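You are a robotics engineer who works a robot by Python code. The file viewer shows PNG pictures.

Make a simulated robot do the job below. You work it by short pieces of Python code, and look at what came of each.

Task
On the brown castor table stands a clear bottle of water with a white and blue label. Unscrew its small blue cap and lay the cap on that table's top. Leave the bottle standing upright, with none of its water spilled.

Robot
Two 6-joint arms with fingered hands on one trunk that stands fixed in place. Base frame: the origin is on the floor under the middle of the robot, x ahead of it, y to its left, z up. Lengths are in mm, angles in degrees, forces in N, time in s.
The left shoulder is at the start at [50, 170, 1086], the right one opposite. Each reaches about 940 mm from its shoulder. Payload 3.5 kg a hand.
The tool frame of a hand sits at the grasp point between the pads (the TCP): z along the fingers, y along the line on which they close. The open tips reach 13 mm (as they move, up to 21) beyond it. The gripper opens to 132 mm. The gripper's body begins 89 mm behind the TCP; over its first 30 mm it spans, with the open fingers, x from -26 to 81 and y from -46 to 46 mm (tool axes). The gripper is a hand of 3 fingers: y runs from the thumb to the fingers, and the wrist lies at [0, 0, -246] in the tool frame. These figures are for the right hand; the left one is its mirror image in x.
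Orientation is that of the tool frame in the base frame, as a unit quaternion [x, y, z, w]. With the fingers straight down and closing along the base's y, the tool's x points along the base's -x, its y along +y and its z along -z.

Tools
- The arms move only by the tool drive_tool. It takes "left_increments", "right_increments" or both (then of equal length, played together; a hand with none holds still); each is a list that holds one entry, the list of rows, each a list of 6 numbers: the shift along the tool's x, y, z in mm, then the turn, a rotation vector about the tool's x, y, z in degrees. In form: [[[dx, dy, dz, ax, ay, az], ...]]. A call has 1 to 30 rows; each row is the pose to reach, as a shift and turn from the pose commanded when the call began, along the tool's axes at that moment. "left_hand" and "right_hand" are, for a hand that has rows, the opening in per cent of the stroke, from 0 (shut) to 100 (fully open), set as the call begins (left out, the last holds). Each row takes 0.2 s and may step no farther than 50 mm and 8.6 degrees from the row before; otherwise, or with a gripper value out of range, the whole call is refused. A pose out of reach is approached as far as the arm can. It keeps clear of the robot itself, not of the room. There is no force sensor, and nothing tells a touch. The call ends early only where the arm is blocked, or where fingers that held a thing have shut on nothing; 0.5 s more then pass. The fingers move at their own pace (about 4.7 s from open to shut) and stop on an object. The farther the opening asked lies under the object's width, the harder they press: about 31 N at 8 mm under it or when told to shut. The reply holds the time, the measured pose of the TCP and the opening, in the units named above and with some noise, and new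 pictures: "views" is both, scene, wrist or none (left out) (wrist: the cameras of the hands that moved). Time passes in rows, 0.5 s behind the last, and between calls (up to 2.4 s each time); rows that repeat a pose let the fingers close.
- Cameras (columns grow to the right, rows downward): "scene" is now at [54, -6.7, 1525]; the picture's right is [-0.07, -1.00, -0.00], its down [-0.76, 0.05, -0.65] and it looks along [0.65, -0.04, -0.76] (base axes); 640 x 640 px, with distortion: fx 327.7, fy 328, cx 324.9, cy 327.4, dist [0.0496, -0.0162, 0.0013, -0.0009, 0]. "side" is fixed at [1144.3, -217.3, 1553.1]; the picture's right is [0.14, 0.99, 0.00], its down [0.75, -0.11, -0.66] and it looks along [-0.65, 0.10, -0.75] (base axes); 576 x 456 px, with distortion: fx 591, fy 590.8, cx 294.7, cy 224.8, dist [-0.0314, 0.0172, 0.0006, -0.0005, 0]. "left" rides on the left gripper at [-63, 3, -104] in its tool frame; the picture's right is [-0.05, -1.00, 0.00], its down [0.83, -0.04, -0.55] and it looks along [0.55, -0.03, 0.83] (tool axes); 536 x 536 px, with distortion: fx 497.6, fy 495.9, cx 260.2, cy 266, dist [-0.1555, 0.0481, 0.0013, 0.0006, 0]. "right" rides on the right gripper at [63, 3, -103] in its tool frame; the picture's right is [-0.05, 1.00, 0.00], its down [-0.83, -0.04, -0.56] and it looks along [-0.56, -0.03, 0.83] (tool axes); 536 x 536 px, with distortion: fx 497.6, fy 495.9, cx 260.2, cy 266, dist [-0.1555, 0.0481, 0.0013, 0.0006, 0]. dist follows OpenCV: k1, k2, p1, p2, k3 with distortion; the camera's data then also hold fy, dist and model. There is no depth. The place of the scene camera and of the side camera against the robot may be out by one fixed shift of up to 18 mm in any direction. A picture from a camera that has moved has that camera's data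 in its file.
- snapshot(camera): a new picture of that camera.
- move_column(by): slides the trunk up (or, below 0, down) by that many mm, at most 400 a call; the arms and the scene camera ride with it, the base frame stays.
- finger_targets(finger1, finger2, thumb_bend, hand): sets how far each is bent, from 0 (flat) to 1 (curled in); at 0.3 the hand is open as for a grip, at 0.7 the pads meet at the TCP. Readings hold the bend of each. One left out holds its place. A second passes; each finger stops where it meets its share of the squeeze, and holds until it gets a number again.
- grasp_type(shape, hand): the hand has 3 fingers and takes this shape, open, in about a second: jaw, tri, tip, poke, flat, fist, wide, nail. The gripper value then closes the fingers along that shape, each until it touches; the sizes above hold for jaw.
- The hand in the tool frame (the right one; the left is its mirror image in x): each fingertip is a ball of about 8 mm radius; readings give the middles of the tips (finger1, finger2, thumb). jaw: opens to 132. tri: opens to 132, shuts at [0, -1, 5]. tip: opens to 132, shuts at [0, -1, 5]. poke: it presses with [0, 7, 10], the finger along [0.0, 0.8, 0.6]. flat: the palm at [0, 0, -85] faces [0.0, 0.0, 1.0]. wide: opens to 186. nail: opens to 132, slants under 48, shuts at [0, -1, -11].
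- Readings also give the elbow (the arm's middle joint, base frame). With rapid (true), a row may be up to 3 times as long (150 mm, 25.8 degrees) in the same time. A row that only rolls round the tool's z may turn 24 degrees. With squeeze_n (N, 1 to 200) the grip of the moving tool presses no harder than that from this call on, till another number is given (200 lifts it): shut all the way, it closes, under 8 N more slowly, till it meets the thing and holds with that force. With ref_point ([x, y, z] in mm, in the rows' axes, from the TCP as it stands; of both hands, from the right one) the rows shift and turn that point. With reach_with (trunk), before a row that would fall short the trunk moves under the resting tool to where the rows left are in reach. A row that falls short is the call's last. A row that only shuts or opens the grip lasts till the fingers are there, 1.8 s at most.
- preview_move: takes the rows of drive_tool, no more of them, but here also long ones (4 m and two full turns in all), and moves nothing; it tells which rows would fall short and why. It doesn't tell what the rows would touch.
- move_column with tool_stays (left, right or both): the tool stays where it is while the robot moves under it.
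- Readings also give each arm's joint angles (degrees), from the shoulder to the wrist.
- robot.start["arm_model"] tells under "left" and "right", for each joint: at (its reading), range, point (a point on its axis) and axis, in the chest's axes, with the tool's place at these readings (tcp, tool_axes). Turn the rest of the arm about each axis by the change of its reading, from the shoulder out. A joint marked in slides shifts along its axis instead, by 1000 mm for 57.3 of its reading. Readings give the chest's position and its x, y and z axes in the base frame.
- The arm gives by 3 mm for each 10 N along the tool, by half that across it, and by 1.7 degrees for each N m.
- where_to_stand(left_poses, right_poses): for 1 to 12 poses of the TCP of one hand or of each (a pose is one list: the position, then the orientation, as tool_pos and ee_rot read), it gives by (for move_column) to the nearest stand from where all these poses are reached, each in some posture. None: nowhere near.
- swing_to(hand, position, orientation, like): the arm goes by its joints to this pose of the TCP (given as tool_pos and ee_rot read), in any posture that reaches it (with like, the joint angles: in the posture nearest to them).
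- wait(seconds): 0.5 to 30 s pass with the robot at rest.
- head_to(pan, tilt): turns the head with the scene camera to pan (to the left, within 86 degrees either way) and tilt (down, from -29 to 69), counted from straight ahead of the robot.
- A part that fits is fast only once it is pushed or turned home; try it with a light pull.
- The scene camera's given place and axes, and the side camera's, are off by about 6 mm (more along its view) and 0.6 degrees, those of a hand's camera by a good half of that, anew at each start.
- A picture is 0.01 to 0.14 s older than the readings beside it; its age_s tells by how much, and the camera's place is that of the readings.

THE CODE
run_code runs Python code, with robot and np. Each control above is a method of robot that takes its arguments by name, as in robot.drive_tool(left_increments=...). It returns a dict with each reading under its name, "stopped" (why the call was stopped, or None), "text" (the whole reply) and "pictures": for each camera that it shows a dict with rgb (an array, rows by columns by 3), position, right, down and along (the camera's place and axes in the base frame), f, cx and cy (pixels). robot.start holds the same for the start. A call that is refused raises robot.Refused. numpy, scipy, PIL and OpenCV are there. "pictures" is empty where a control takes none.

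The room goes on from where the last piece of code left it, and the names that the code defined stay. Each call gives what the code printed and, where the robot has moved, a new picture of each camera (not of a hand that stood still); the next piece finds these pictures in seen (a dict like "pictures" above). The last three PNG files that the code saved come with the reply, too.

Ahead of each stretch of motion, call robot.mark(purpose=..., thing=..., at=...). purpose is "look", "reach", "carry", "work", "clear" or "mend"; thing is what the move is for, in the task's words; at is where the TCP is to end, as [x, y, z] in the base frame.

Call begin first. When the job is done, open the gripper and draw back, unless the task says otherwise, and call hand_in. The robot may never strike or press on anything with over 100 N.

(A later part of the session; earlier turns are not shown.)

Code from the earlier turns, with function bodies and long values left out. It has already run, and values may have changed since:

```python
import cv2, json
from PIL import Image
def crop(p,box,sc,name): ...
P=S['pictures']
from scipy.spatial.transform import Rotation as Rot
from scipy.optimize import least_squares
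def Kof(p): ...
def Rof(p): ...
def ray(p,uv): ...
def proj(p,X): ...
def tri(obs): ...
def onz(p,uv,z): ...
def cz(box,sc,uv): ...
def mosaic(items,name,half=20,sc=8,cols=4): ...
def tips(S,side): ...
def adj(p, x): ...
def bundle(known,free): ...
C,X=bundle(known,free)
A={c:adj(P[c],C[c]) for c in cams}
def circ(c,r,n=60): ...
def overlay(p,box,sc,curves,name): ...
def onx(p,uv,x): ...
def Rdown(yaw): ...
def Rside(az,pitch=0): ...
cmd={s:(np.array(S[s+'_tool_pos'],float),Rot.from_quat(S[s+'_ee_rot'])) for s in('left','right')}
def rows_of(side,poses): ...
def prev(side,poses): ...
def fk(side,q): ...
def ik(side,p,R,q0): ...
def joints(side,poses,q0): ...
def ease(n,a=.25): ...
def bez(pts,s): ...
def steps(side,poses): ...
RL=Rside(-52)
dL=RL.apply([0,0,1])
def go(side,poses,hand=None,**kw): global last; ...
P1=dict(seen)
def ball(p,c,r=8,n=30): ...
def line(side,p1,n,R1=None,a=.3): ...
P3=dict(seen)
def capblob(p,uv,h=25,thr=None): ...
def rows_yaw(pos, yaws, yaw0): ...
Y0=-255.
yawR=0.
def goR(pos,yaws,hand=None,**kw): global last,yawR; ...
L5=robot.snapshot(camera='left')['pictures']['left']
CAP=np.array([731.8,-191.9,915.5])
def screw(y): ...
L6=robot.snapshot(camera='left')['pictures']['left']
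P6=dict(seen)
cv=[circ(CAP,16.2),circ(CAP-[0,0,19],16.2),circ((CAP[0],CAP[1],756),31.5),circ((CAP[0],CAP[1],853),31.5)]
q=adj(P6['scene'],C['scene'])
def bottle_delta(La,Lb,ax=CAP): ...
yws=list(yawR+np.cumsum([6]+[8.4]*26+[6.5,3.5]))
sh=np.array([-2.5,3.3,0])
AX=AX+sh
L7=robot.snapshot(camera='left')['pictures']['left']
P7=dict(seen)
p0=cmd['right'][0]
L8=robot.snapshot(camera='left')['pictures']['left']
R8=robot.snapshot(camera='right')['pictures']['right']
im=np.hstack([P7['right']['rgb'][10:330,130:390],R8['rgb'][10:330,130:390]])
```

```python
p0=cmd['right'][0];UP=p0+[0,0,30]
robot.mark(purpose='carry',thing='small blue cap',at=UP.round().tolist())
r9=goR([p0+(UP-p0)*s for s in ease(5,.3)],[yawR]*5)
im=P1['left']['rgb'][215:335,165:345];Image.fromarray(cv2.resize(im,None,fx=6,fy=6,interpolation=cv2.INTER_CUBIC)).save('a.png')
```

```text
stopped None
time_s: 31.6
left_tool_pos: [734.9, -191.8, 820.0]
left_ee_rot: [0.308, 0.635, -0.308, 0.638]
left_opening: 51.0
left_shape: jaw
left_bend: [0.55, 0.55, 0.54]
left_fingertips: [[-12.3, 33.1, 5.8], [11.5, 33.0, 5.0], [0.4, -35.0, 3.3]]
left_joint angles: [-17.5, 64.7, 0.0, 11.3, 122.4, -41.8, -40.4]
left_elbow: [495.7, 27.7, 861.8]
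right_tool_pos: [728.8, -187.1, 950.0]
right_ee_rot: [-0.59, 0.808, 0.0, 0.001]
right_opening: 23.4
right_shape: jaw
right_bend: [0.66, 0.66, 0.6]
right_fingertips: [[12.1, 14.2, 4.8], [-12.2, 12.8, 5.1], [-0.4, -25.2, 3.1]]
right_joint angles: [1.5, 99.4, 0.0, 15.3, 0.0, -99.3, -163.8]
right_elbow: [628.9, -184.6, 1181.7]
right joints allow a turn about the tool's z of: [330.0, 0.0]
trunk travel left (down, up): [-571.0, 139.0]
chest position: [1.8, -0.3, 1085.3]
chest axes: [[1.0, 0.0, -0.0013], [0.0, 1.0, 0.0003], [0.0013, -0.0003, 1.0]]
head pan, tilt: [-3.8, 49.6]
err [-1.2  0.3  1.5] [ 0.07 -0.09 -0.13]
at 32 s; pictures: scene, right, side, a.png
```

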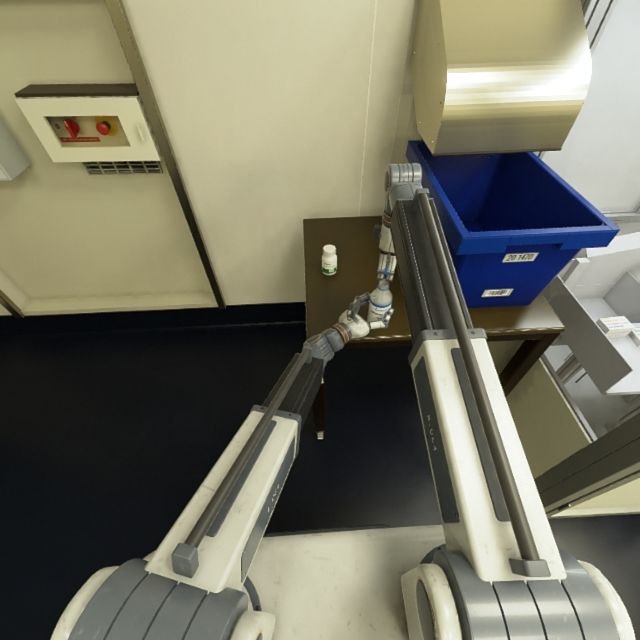

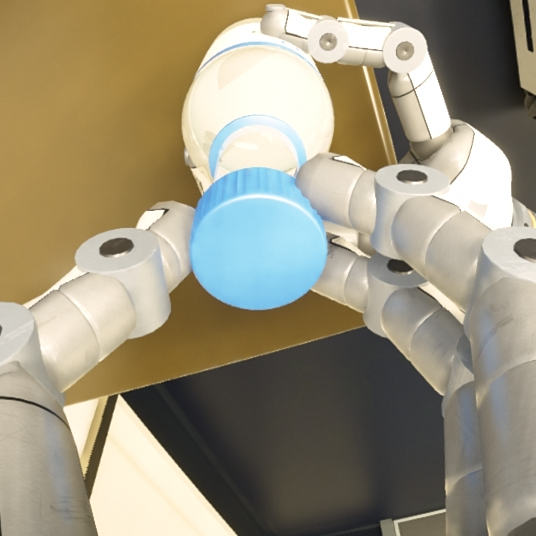

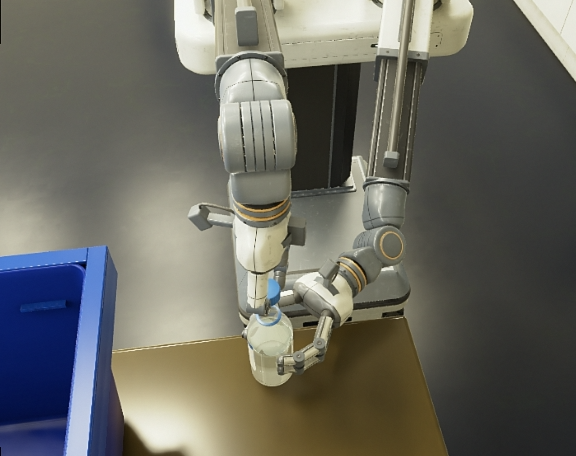

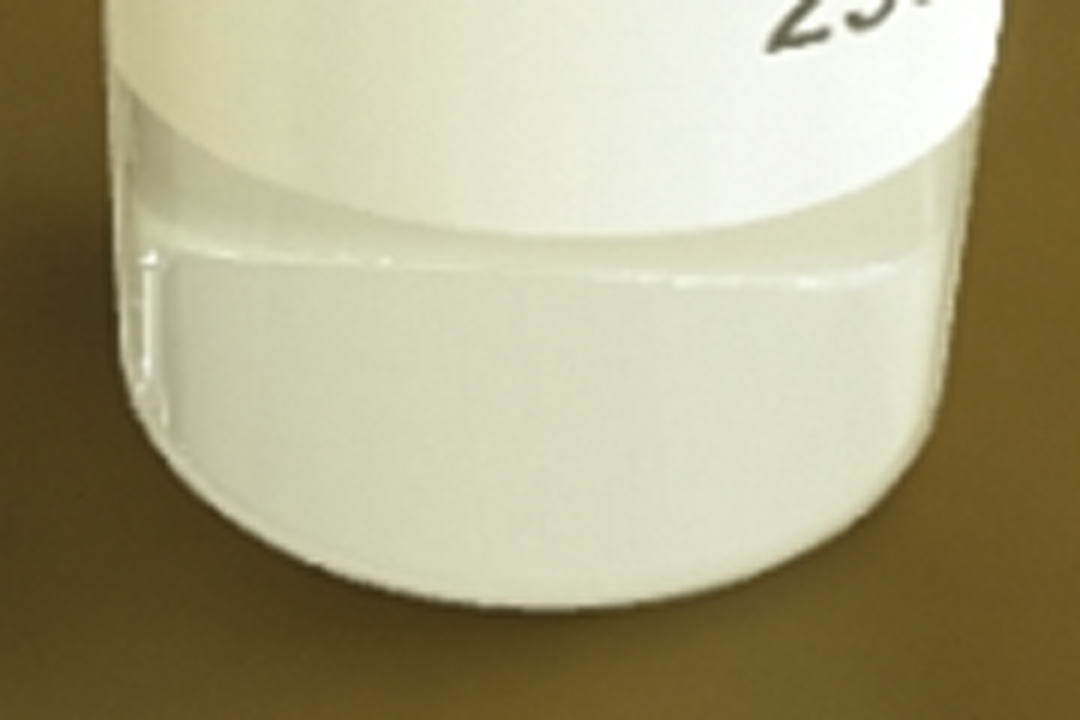

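```python
P9=dict(seen)
p0=cmd['left'][0];EL=np.array([595,50,855.])
path=[(bez([p0,p0-dL*100,p0-dL*190+[0,0,10],EL],s),RL) for s in ease(12,.3)]
print(steps('left',path),prev('left',path))
robot.mark(purpose='clear',thing='bottle of water',at=EL.tolist())
r=go('left',[cmd['left']],hand=76)
if r['left_opening']>90: r10=go('left',path)
```

```text
(np.float64(33.668774926382106), np.float64(0.0)) every row is in reach
left fingertips at the last pose, as now bent (base frame): [[623.0, 67.0, 868.0], [623.0, 67.0, 844.0], [568.0, 27.0, 856.0]]
None
time_s: 33.3
left_tool_pos: [735.0, -191.8, 819.9]
left_ee_rot: [0.309, 0.635, -0.307, 0.638]
left_opening: 98.6
left_shape: jaw
left_bend: [0.4, 0.4, 0.41]
left_fingertips: [[-12.0, 58.9, 5.6], [12.3, 57.9, 5.1], [0.0, -59.0, 3.3]]
left_joint angles: [-17.5, 64.7, 0.0, 11.3, 122.3, -41.7, -40.3]
left_elbow: [495.7, 27.7, 861.8]
right_tool_pos: [729.0, -187.2, 949.8]
right_ee_rot: [-0.59, 0.808, 0.0, 0.001]
right_opening: 23.4
right_shape: jaw
right_bend: [0.66, 0.66, 0.6]
right_fingertips: [[12.1, 14.2, 4.8], [-12.2, 12.8, 5.1], [-0.4, -25.2, 3.1]]
right_joint angles: [1.5, 99.4, 0.0, 15.3, 0.1, -99.3, -163.8]
right_elbow: [630.0, -184.4, 1181.7]
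left joints allow a turn about the tool's z of: [130.0, -210.0]
trunk travel left (down, up): [-571.0, 139.0]
chest position: [1.7, -0.3, 1085.3]
chest axes: [[1.0, 0.0, -0.0012], [0.0, 1.0, 0.0003], [0.0012, -0.0003, 1.0]]
head pan, tilt: [-3.9, 49.6]
err [-0.5  1.6 -0.1] [ 0.04 -0.29  0.36]
None
time_s: 36.0
left_tool_pos: [592.2, 50.6, 856.4]
left_ee_rot: [0.309, 0.636, -0.308, 0.637]
left_opening: 98.7
left_shape: jaw
left_bend: [0.4, 0.4, 0.41]
left_fingertips: [[-12.0, 58.9, 5.6], [12.3, 57.9, 5.1], [0.0, -59.0, 3.3]]
left_joint angles: [10.7, 60.1, 0.0, 2.2, 104.6, -66.5, -33.2]
left_elbow: [357.0, 225.9, 906.4]
right_tool_pos: [728.8, -186.9, 950.0]
right_ee_rot: [-0.59, 0.808, 0.0, 0.0]
right_opening: 23.9
right_shape: jaw
right_bend: [0.67, 0.66, 0.6]
right_fingertips: [[12.1, 14.2, 4.8], [-12.2, 12.8, 5.1], [-0.4, -25.2, 3.1]]
right_joint angles: [1.5, 99.4, 0.0, 15.3, 0.1, -99.3, -163.8]
right_elbow: [630.0, -184.4, 1181.7]
left joints allow a turn about the tool's z of: [140.0, -200.0]
trunk travel left (down, up): [-571.0, 139.0]
chest position: [1.5, -0.0, 1085.3]
chest axes: [[1.0, 0.0, -0.001], [0.0, 1.0, -0.0001], [0.001, 0.0001, 1.0]]
head pan, tilt: [-3.9, 49.6]
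err [-2.8  0.6  1.4] [ 0.04 -0.11  0.28]
at 36 s; pictures: scene, left, side
```

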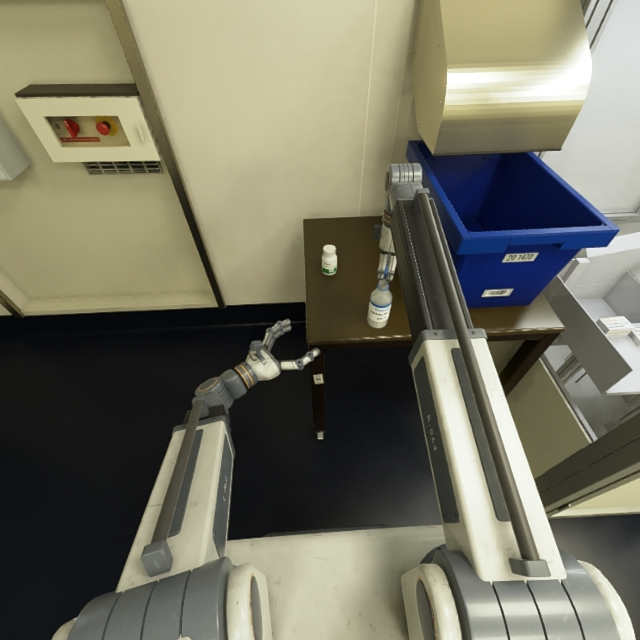

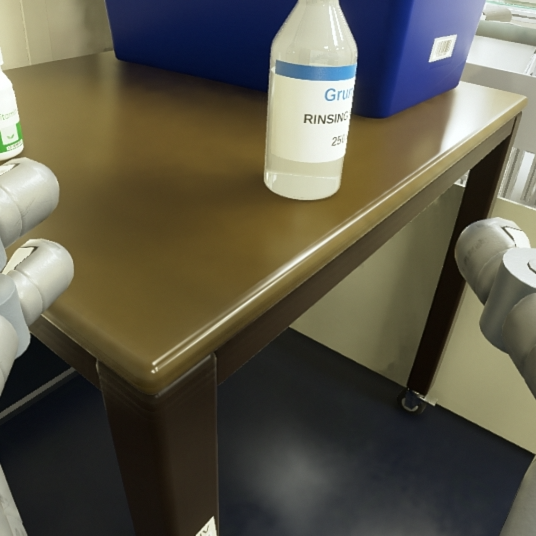

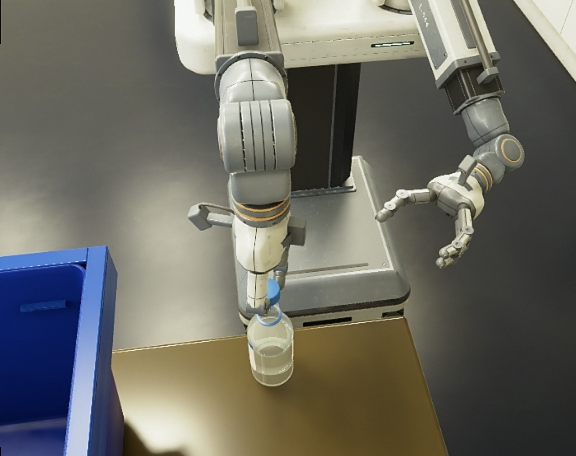

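```python
P10=dict(seen)
print(bottle_delta(P3['left'],P10['left']))
BB=np.array([730.,-188.3])
cv=[circ((*BB,753),31.5),circ((*BB,853),31.5)]
overlay(P10['left'],(220,0,400,220),5,cv,'a.png')
qs=adj(P10['scene'],C['scene'])
print('near right corner',tri([(P10['left'],(527,98)),(qs,(564,326))]))
print('bin base corner',tri([(P10['left'],(378,118)),(P1['left'],(432,156)),(qs,(446,308)),(A['right'],(254,256))]))
print('near left corner',tri([(P10['left'],(154,374)),(qs,(308,342)),(adj(P10['side'],C['side']),(404,316.5))]))
# cap in the hand
q=adj(P9['right'],C['right']);Rr=Rot.from_quat(r9['right_ee_rot']);c=r9['right_tool_pos']+Rr.apply([0,-1.9,-4.5])
overlay(q,(120,110,400,350),4,[circ(c,16.2),circ(c-[0,0,15],16.2)],'b.png')
PL=np.array([722.,-62,790]);p0=cmd['right'][0];Y1=20.
ss2=ease(14,.3)
pos=[bez([p0,p0+[-6,95,0],PL+[0,0,150],PL],s) for s in ss2];yw=[yawR+(Y1-yawR)*min(1,s*1.3) for s in ss2]
joints('right',[(p,Rdown(y)) for p,y in zip(pos,yw)],r10['right_joint angles'])
print(robot.preview_move(right_increments=[rows_yaw(pos+[PL-[0,0,28]],yw+[Y1],yawR)])['text'])
```

```text
(array([-156.78,  290.33,  106.26,   41.76,  -63.85,   80.41]), 10, np.float64(43.56218803539133))
near right corner (array([ 668.3, -744.1,  752.8]), [3.2, 3.2])
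bin base corner (array([ 769.4, -413.1,  753.5]), [2.3, 1.2, 4.2, 3.6])
near left corner (array([667.2,  30.2, 743.6]), [1.3, 0.4, 1.0])
[ 730. -184.  949.] [   1.2   99.1    0.    15.4    0.   -99.1 -162.8] wrist [ 730. -184. 1195.]
[ 729. -174.  948.] [   0.3   99.1   -0.    15.3    0.   -99.1 -159.4] wrist [ 729. -174. 1194.]
[ 728. -159.  948.] [  -1.    99.1   -0.    15.3    0.   -99.1 -154. ] wrist [ 728. -159. 1194.]
[ 727. -139.  947.] [  -2.6   99.    -0.    15.2    0.   -99.  -146.6] wrist [ 727. -139. 1193.]
[ 726. -119.  943.] [  -4.3   98.7   -0.    15.2    0.   -98.7 -137.9] wrist [ 726. -119. 1189.]
[ 725. -103.  936.] [  -5.7   98.1   -0.    15.1    0.   -98.1 -129.6] wrist [ 725. -103. 1182.]
[724. -89. 926.] [  -6.9   97.2   -0.    15.1    0.   -97.2 -121.5] wrist [ 724.  -89. 1172.]
[723. -79. 910.] [  -7.7   95.9    0.    15.     0.   -95.9 -113.7] wrist [ 723.  -79. 1156.]
[723. -71. 889.] [  -8.4   94.2    0.    15.     0.   -94.2 -106.1] wrist [ 723.  -71. 1135.]
[722. -66. 862.] [  -8.8   91.9    0.    14.9    0.   -91.9 -101.2] wrist [ 722.  -66. 1108.]
[722. -63. 834.] [  -9.1   89.5    0.    14.9    0.   -89.5 -101. ] wrist [ 722.  -63. 1080.]
[722. -62. 811.] [  -9.1   87.6    0.    14.9    0.   -87.6 -100.9] wrist [ 722.  -62. 1057.]
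[722. -62. 795.] [  -9.1   86.3    0.    15.     0.   -86.3 -100.9] wrist [ 722.  -62. 1041.]
[722. -62. 790.] [  -9.1   85.8    0.    15.     0.   -85.8 -100.9] wrist [ 722.  -62. 1036.]
every row is in reach
right fingertips at the last pose, as now bent (base frame): [[705.0, -53.0, 759.0], [727.0, -45.0, 759.0], [729.0, -86.0, 761.0]]
at 36 s; pictures: scene, side, a.png, b.png
```

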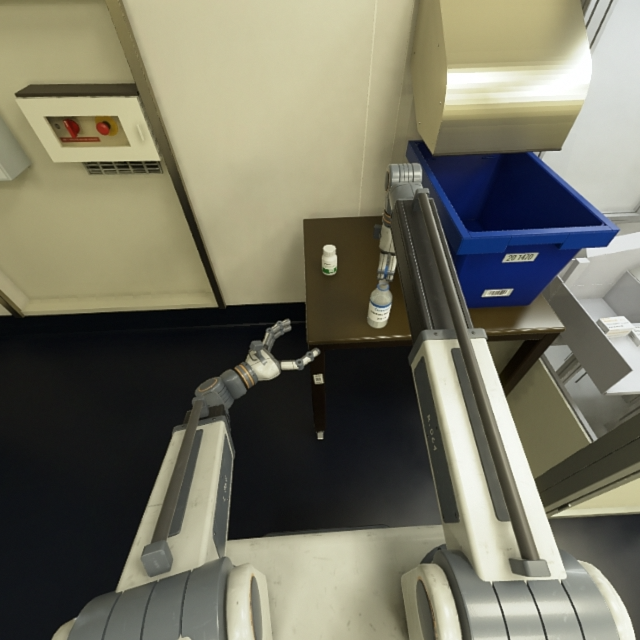

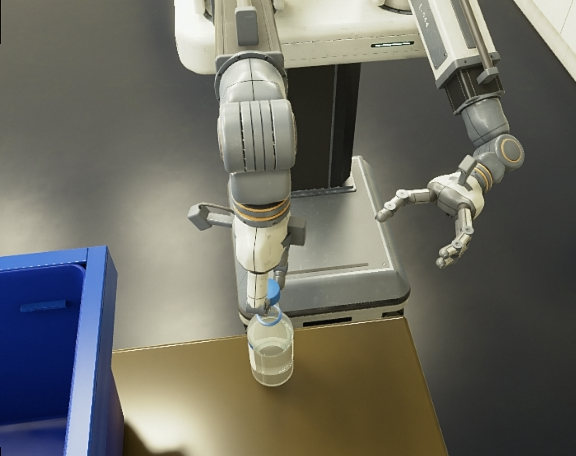

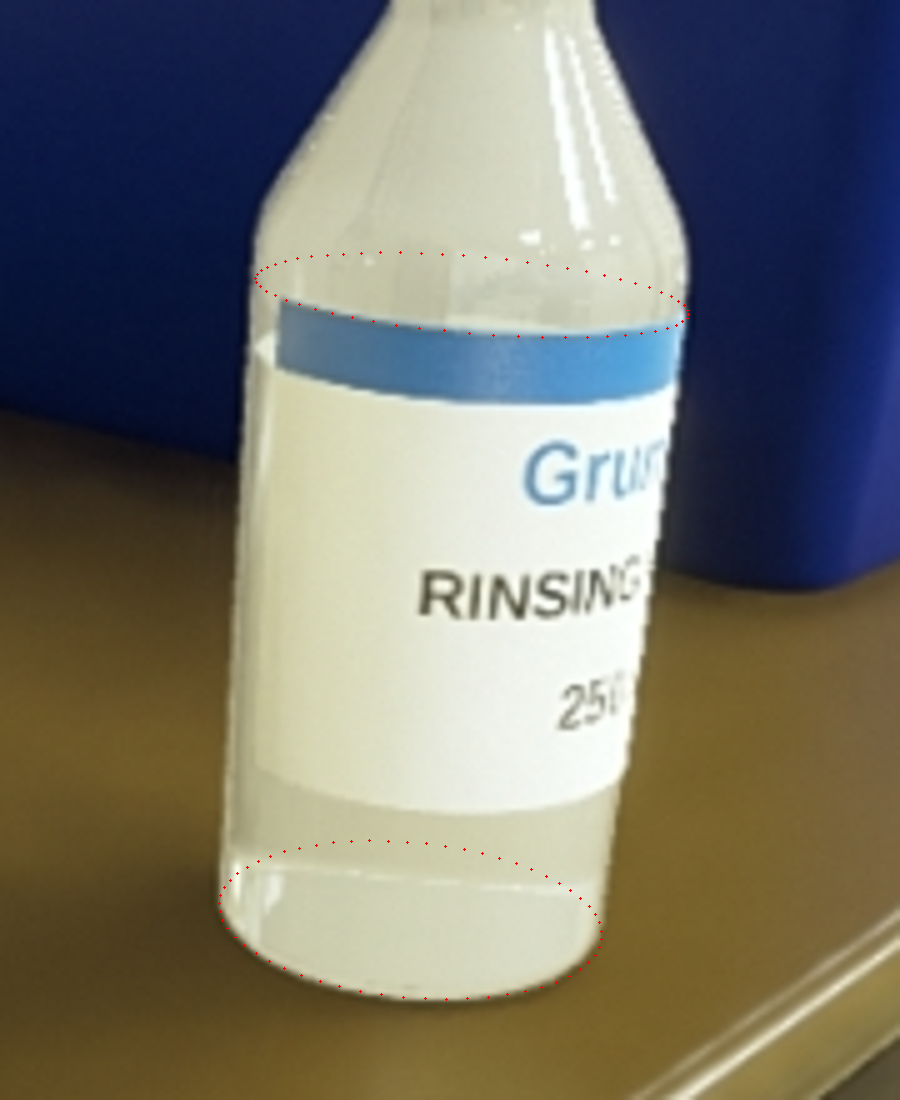

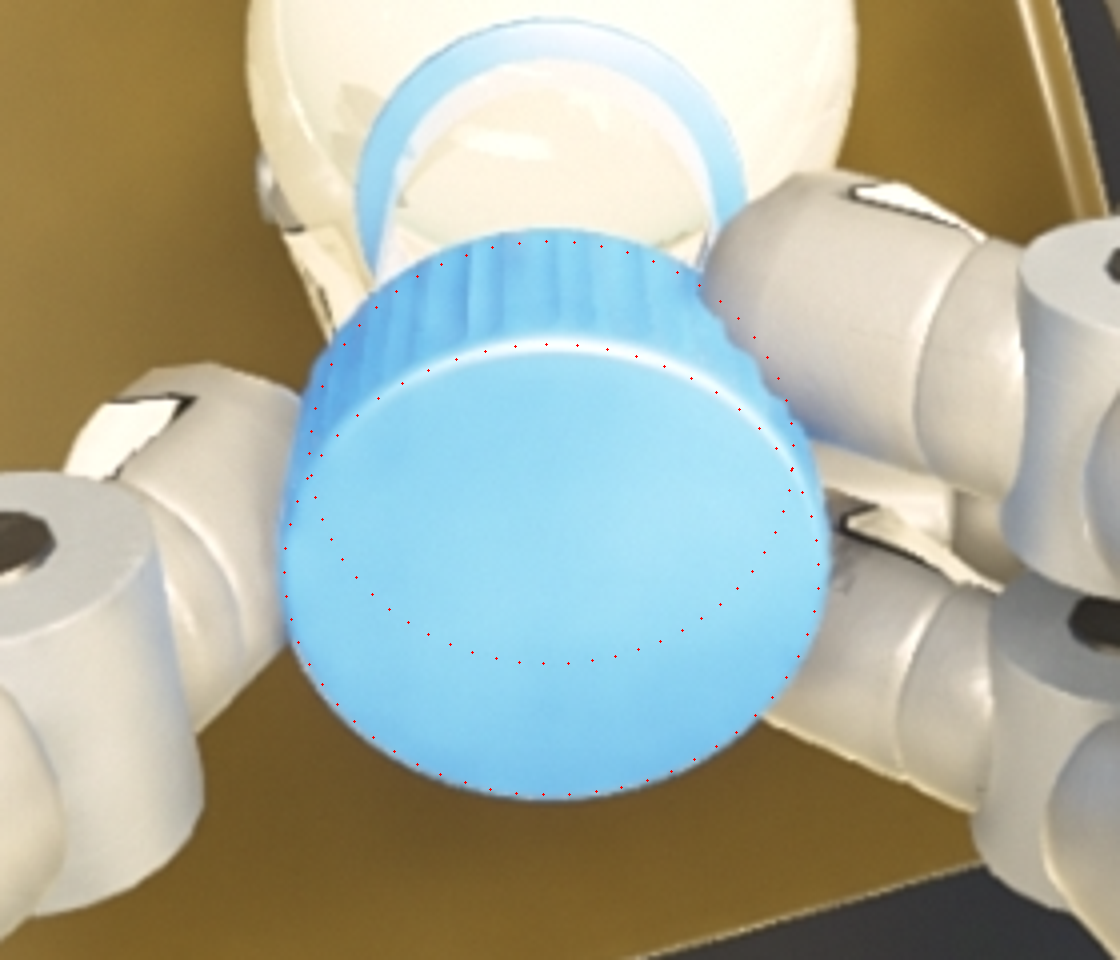

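```python
PL=np.array([725.,-60,776]);Y1=40.
ss2=ease(15,.33)
pos=[bez([p0,p0+[-4,100,0],PL+[0,0,165],PL],s) for s in ss2];yw=[yawR+(Y1-yawR)*min(1,s*1.4) for s in ss2]
robot.mark(purpose='carry',thing='small blue cap',at=[725,-60,765])
r11=goR(pos,yw)
L11=robot.snapshot(camera='left')['pictures']['left']
Rr=Rot.from_quat(r11['right_ee_rot']);c=r11['right_tool_pos']+Rr.apply([0,-1.9,-4.5])
u,v=proj(L11,c)[0].astype(int);box=(u-80,v-60,u+80,v+90)
overlay(L11,box,6,[circ(c,16.2),circ(c-[0,0,16],16.2),circ((c[0],c[1],752),16.2)],'a.png')
```

```text
stopped None
time_s: 39.3
left_tool_pos: [592.5, 50.4, 856.4]
left_ee_rot: [0.308, 0.636, -0.308, 0.637]
left_opening: 98.7
left_shape: jaw
left_bend: [0.4, 0.4, 0.41]
left_fingertips: [[-12.0, 58.9, 5.6], [12.3, 57.9, 5.1], [0.0, -59.0, 3.3]]
left_joint angles: [10.7, 60.1, 0.0, 2.2, 104.7, -66.4, -33.2]
left_elbow: [354.0, 228.1, 906.9]
right_tool_pos: [723.5, -60.9, 777.3]
right_ee_rot: [-0.345, 0.939, -0.001, -0.001]
right_opening: 24.0
right_shape: jaw
right_bend: [0.67, 0.67, 0.6]
right_fingertips: [[12.1, 14.2, 4.8], [-12.2, 12.8, 5.1], [-0.4, -25.2, 3.1]]
right_joint angles: [-9.2, 84.9, 0.0, 15.2, -0.1, -84.9, -121.1]
right_elbow: [625.2, -76.8, 1033.3]
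right joints allow a turn about the tool's z of: [290.0, -50.0]
trunk travel left (down, up): [-571.0, 139.0]
chest position: [1.5, 0.2, 1085.3]
chest axes: [[1.0, 0.0, -0.001], [0.0, 1.0, -0.0002], [0.001, 0.0002, 1.0]]
head pan, tilt: [-3.9, 49.6]
err [-1.5 -0.9  1.3] [-0.15  0.07  0.35]
at 39 s; pictures: scene, right, left, side, a.png
```

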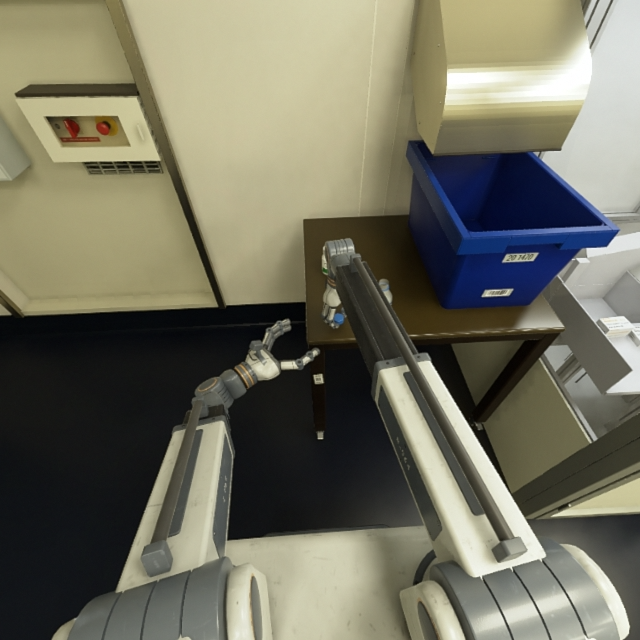

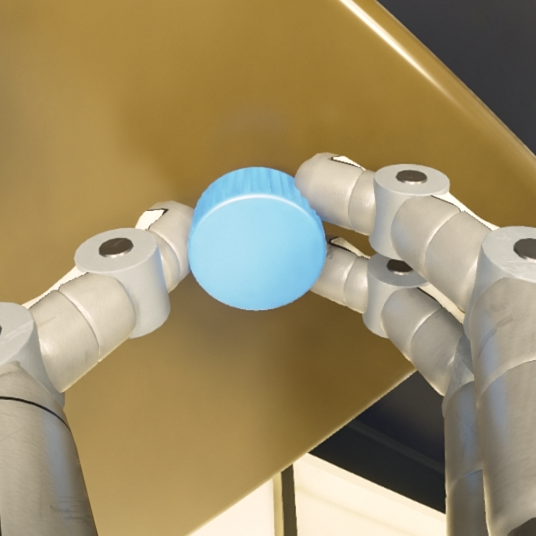

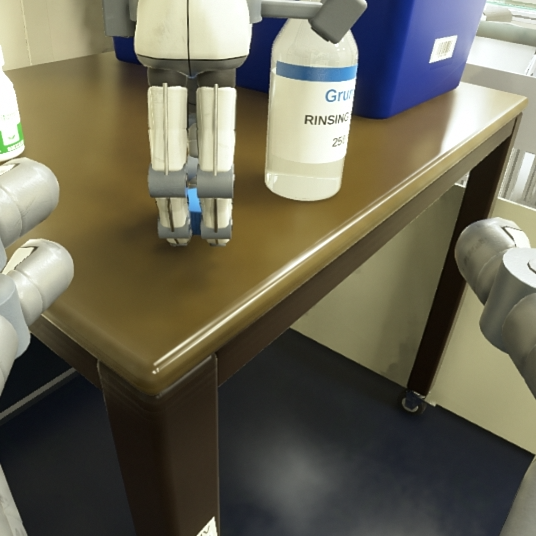

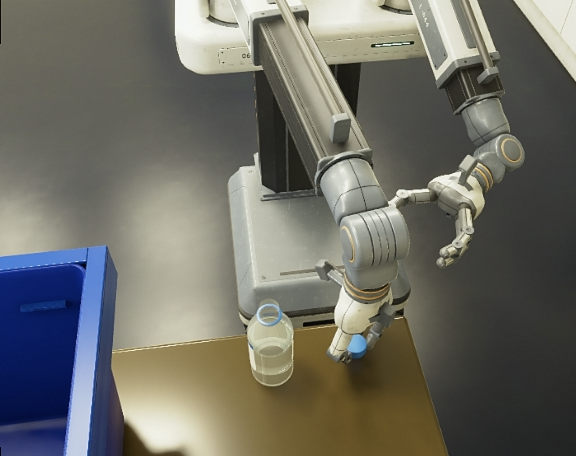

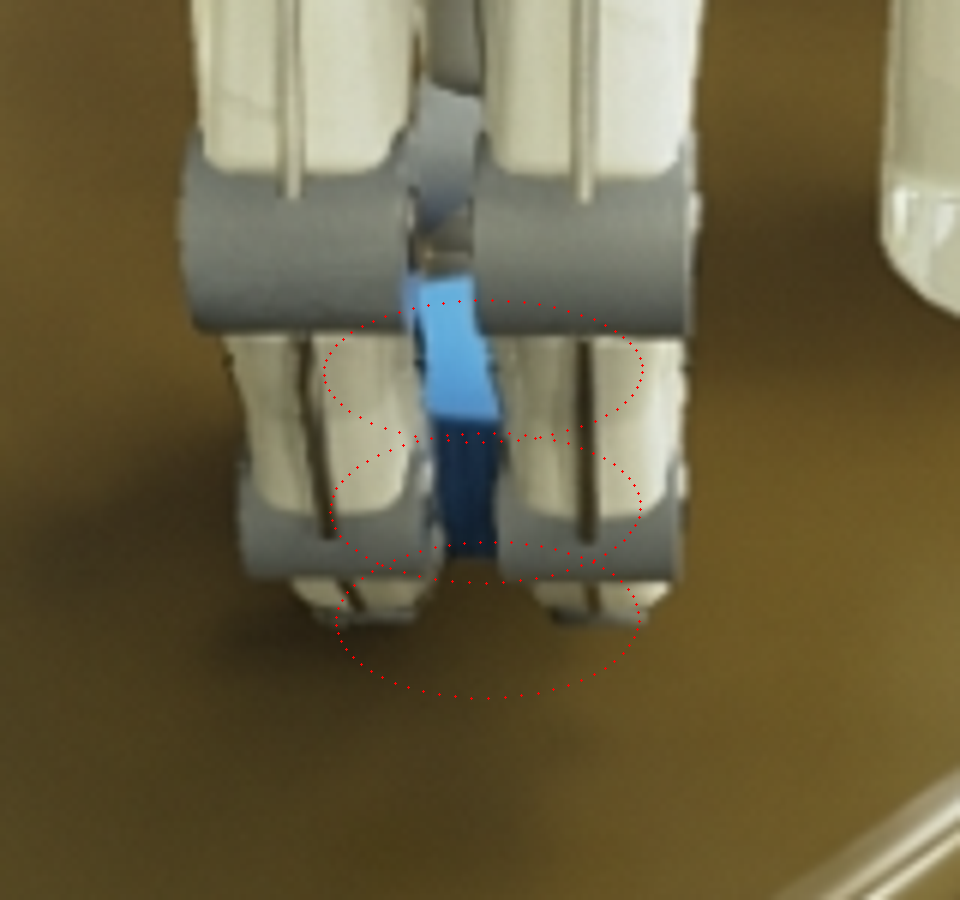

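```python
p0=cmd['right'][0]
r12=goR([p0-[0,0,z] for z in(3,6.5,9,10.5)],[yawR]*4)
L12=robot.snapshot(camera='left')['pictures']['left']
Rr=Rot.from_quat(r12['right_ee_rot']);c=r12['right_tool_pos']+Rr.apply([0,-1.9,-4.5])
overlay(L12,box,6,[circ(c,16.2),circ(c-[0,0,16],16.2),circ((c[0],c[1],752),16.2)],'a.png')
```

```text
stopped None
time_s: 40.4
left_tool_pos: [592.5, 50.4, 856.4]
left_ee_rot: [0.308, 0.636, -0.308, 0.637]
left_opening: 98.7
left_shape: jaw
left_bend: [0.4, 0.4, 0.41]
left_fingertips: [[-12.0, 58.9, 5.6], [12.3, 57.9, 5.1], [0.0, -59.0, 3.3]]
left_joint angles: [10.7, 60.1, 0.0, 2.2, 104.7, -66.4, -33.2]
left_elbow: [352.6, 229.5, 907.0]
right_tool_pos: [722.4, -59.9, 767.2]
right_ee_rot: [-0.345, 0.939, 0.0, 0.0]
right_opening: 24.0
right_shape: jaw
right_bend: [0.67, 0.67, 0.6]
right_fingertips: [[12.1, 14.2, 4.8], [-12.2, 12.8, 5.1], [-0.4, -25.2, 3.1]]
right_joint angles: [-9.3, 84.0, 0.0, 15.2, -0.1, -84.1, -121.0]
right_elbow: [624.7, -76.5, 1025.9]
right joints allow a turn about the tool's z of: [290.0, -50.0]
trunk travel left (down, up): [-571.0, 139.0]
chest position: [1.5, 0.2, 1085.3]
chest axes: [[1.0, 0.0, -0.001], [0.0, 1.0, -0.0002], [0.001, 0.0002, 1.0]]
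head pan, tilt: [-3.9, 49.6]
err [-2.6  0.1  1.7] [0.   0.   0.35]
at 40 s; pictures: scene, right, side, a.png
```

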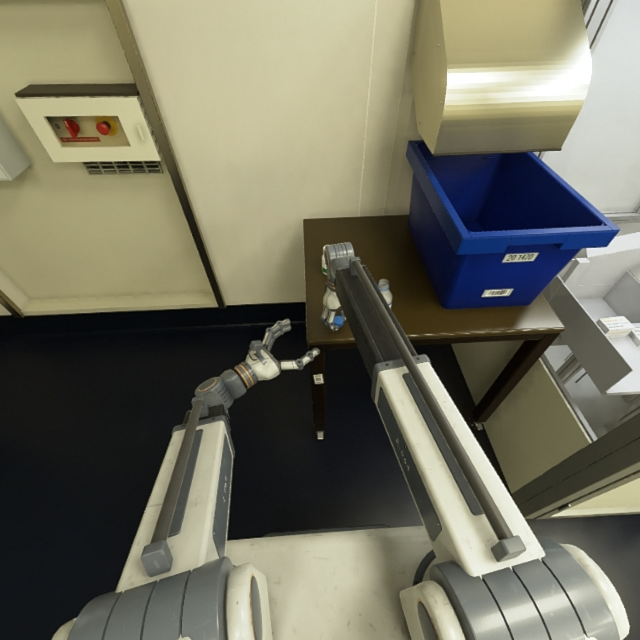

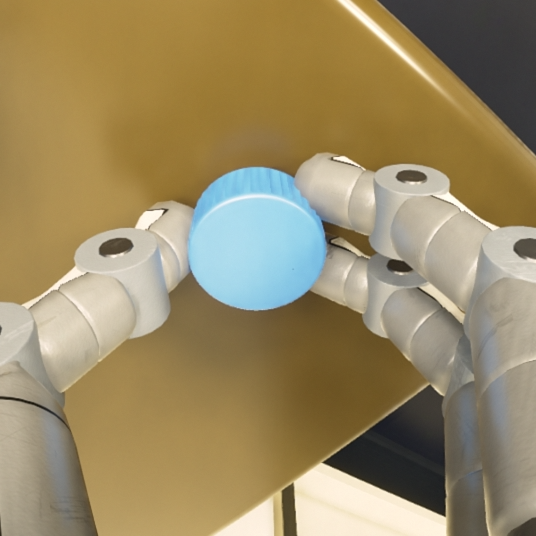

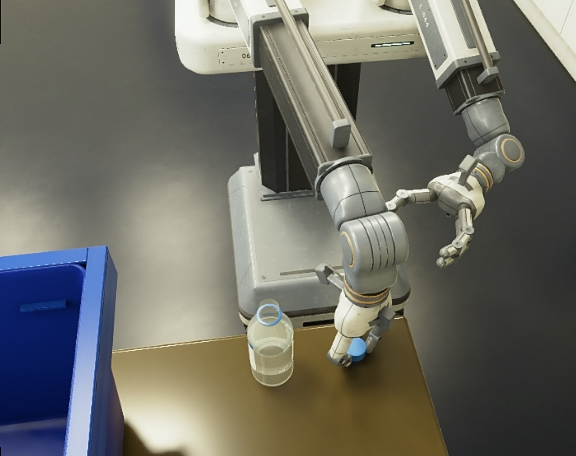

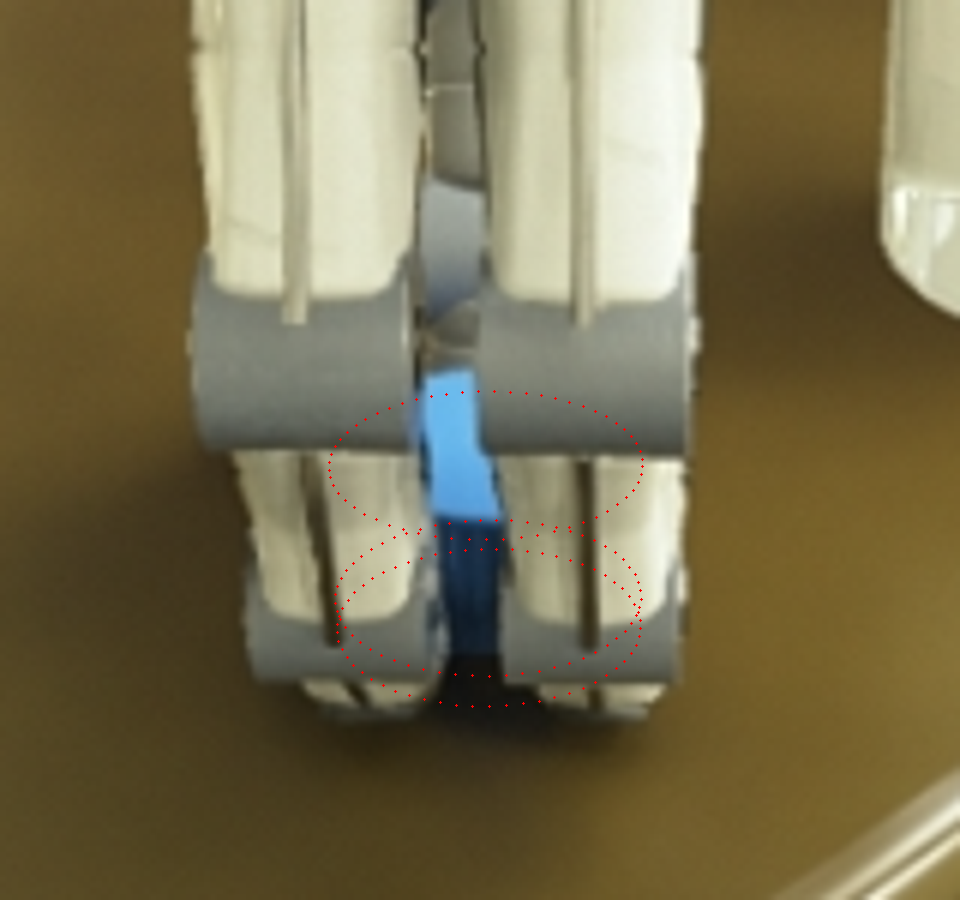

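```python
p0=cmd['right'][0]
r=goR([p0-[0,0,2.5]],[yawR])
robot.mark(purpose='clear',thing='small blue cap',at=[722,-60,765])
r13=goR([cmd['right'][0]],[yawR],hand=38)
L13=robot.snapshot(camera='left')['pictures']['left']
overlay(L13,box,6,[],'a.png')
```

```text
stopped None
time_s: 40.8
left_tool_pos: [592.3, 50.4, 856.6]
left_ee_rot: [0.309, 0.635, -0.307, 0.638]
left_opening: 98.7
left_shape: jaw
left_bend: [0.4, 0.4, 0.41]
left_fingertips: [[-12.0, 58.9, 5.6], [12.3, 57.9, 5.1], [0.0, -59.0, 3.3]]
left_joint angles: [10.7, 60.1, 0.0, 2.2, 104.7, -66.4, -33.2]
left_elbow: [352.6, 229.5, 907.0]
right_tool_pos: [724.3, -59.3, 766.9]
right_ee_rot: [-0.345, 0.939, 0.0, 0.0]
right_opening: 24.3
right_shape: jaw
right_bend: [0.67, 0.67, 0.6]
right_fingertips: [[12.1, 14.2, 4.8], [-12.2, 12.8, 5.1], [-0.4, -25.2, 3.1]]
right_joint angles: [-9.3, 83.9, 0.0, 15.2, -0.1, -83.9, -121.0]
right_elbow: [624.6, -75.4, 1023.0]
right joints allow a turn about the tool's z of: [290.0, -50.0]
trunk travel left (down, up): [-571.0, 139.0]
chest position: [1.3, 0.2, 1085.4]
chest axes: [[1.0, 0.0, -0.0008], [0.0, 1.0, -0.0002], [0.0008, 0.0002, 1.0]]
head pan, tilt: [-3.9, 49.6]
err [-0.7  0.7  3.9] [0.   0.   0.35]
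stopped None
time_s: 42.3
left_tool_pos: [592.4, 50.4, 856.5]
left_ee_rot: [0.309, 0.635, -0.308, 0.637]
left_opening: 98.7
left_shape: jaw
left_bend: [0.4, 0.4, 0.41]
left_fingertips: [[-12.0, 58.9, 5.6], [12.3, 57.9, 5.1], [0.0, -59.0, 3.3]]
left_joint angles: [10.7, 60.1, 0.0, 2.2, 104.7, -66.4, -33.2]
left_elbow: [352.6, 229.5, 907.0]
right_tool_pos: [724.4, -59.6, 766.6]
right_ee_rot: [-0.345, 0.939, -0.001, 0.0]
right_opening: 59.6
right_shape: jaw
right_bend: [0.5, 0.5, 0.54]
right_fingertips: [[12.6, 40.8, 3.8], [-11.8, 41.2, 3.8], [-0.8, -36.3, 4.4]]
right_joint angles: [-9.3, 83.9, 0.0, 15.2, -0.2, -83.8, -121.0]
right_elbow: [624.6, -75.4, 1023.0]
right joints allow a turn about the tool's z of: [290.0, -50.0]
trunk travel left (down, up): [-571.0, 139.0]
chest position: [1.4, 0.2, 1085.3]
chest axes: [[1.0, 0.0, -0.0009], [0.0, 1.0, -0.0002], [0.0009, 0.0002, 1.0]]
head pan, tilt: [-3.9, 49.6]
err [-0.6  0.4  3.6] [-0.11 -0.04  0.35]
at 42 s; pictures: scene, right, side, a.png
```

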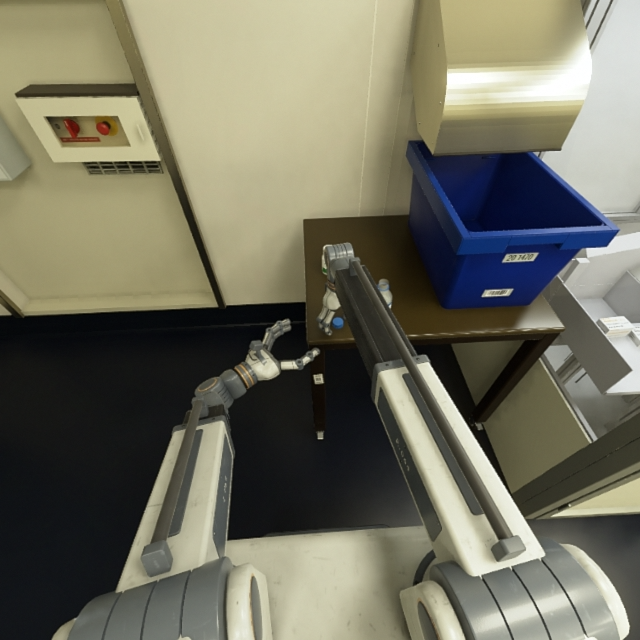

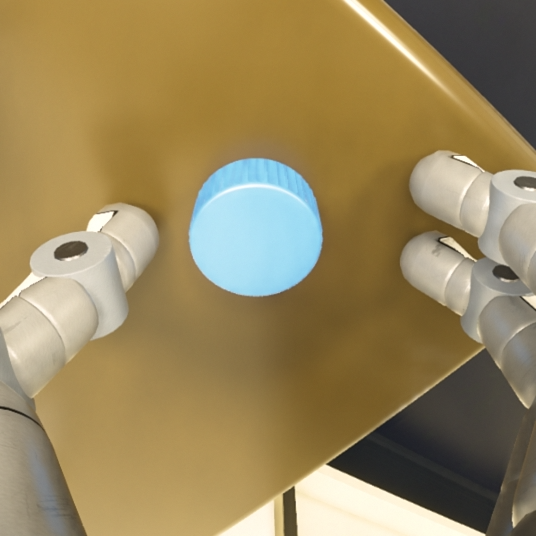

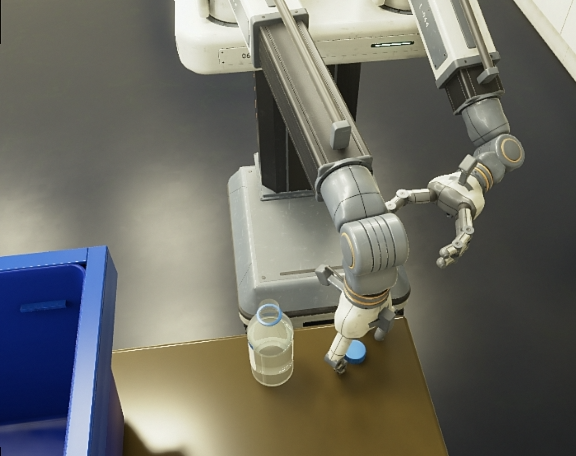

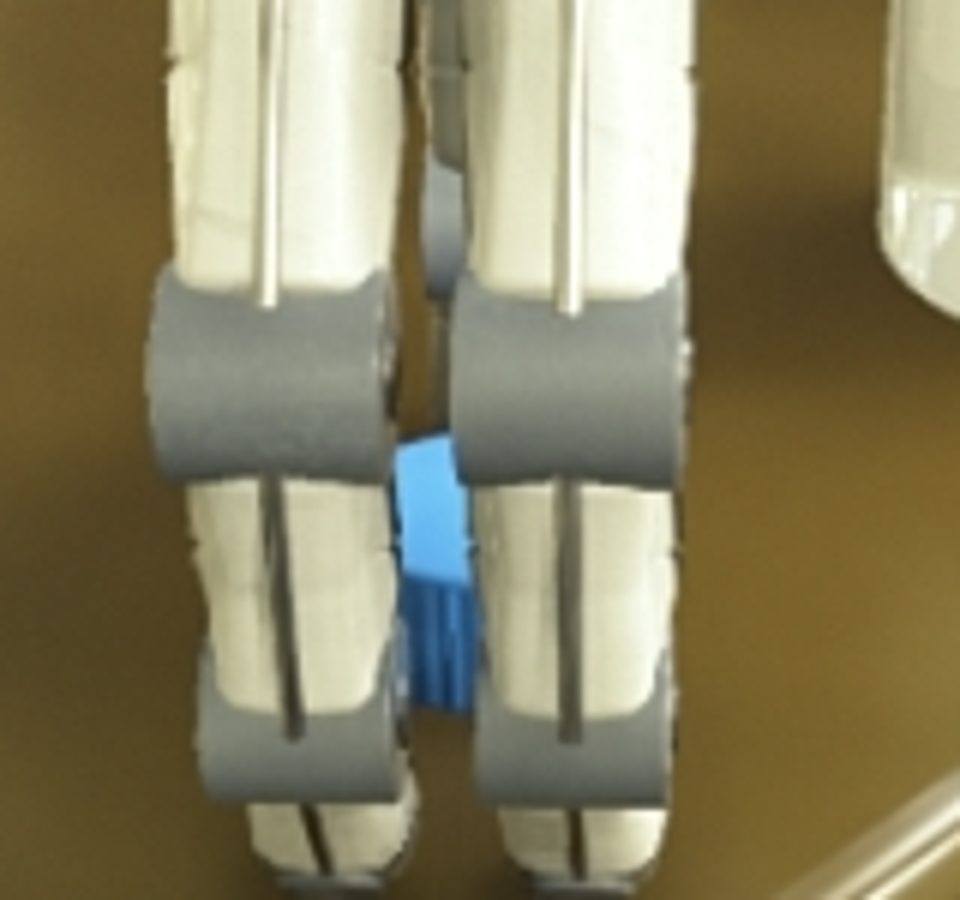

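```python
p0=cmd['right'][0];ER=np.array([620,-95,1005.])
pos=[bez([p0,p0+[0,0,120],[695,-62,975],ER],s) for s in ease(13,.3)]
pv=robot.preview_move(right_increments=[rows_yaw(pos,[yawR]*13,yawR)])['text'];print(pv)
robot.mark(purpose='clear',thing='small blue cap',at=ER.tolist())
if pv.startswith('every'): r14=goR(pos,[yawR]*13)
F={c:robot.snapshot(camera=c)['pictures'][c] for c in('scene','side','left')}
im=np.hstack([P['scene']['rgb'][200:360,290:450],F['scene']['rgb'][200:360,290:450]]);Image.fromarray(cv2.resize(im,None,fx=4,fy=4,interpolation=cv2.INTER_CUBIC)).save('a.png')
crop(F['side'],(220,270,420,430),5,'b.png');crop(F['left'],(0,0,536,400),2,'c.png')
```

```text
every row is in reach
right fingertips at the last pose, as now bent (base frame): [[583.0, -72.0, 1002.0], [601.0, -56.0, 1002.0], [641.0, -122.0, 1002.0]]
stopped stopped in row 1 (right hand): the held thing left the tool; the commanded pose is now the measured one
time_s: 42.9
left_tool_pos: [592.5, 50.4, 856.5]
left_ee_rot: [0.309, 0.636, -0.309, 0.636]
left_opening: 98.7
left_shape: jaw
left_bend: [0.4, 0.4, 0.41]
left_fingertips: [[-12.0, 58.9, 5.6], [12.3, 57.9, 5.1], [0.0, -59.0, 3.3]]
left_joint angles: [10.7, 60.1, 0.0, 2.2, 104.7, -66.4, -33.2]
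left_elbow: [352.6, 229.5, 907.0]
right_tool_pos: [724.3, -59.7, 767.4]
right_ee_rot: [-0.345, 0.939, 0.0, 0.0]
right_opening: 48.9
right_shape: jaw
right_bend: [0.55, 0.55, 0.55]
right_fingertips: [[11.2, 32.8, 5.6], [-12.4, 33.0, 6.4], [0.3, -35.4, 4.3]]
right_joint angles: [-9.3, 84.1, 0.0, 15.3, -0.1, -84.1, -121.0]
right_elbow: [628.4, -75.5, 1025.0]
right joints allow a turn about the tool's z of: [290.0, -50.0]
trunk travel left (down, up): [-571.0, 139.0]
chest position: [1.5, 0.2, 1085.3]
chest axes: [[1.0, 0.0, -0.001], [0.0, 1.0, -0.0002], [0.001, 0.0002, 1.0]]
head pan, tilt: [-3.9, 49.6]
stopped in row 1 (right hand): the held thing left the tool; the commanded pose is now the measured one
err [ 104.3   35.3 -237.6] [0.   0.   0.35]
at 43 s; pictures: scene, right, side, a.png, b.png, c.png
```

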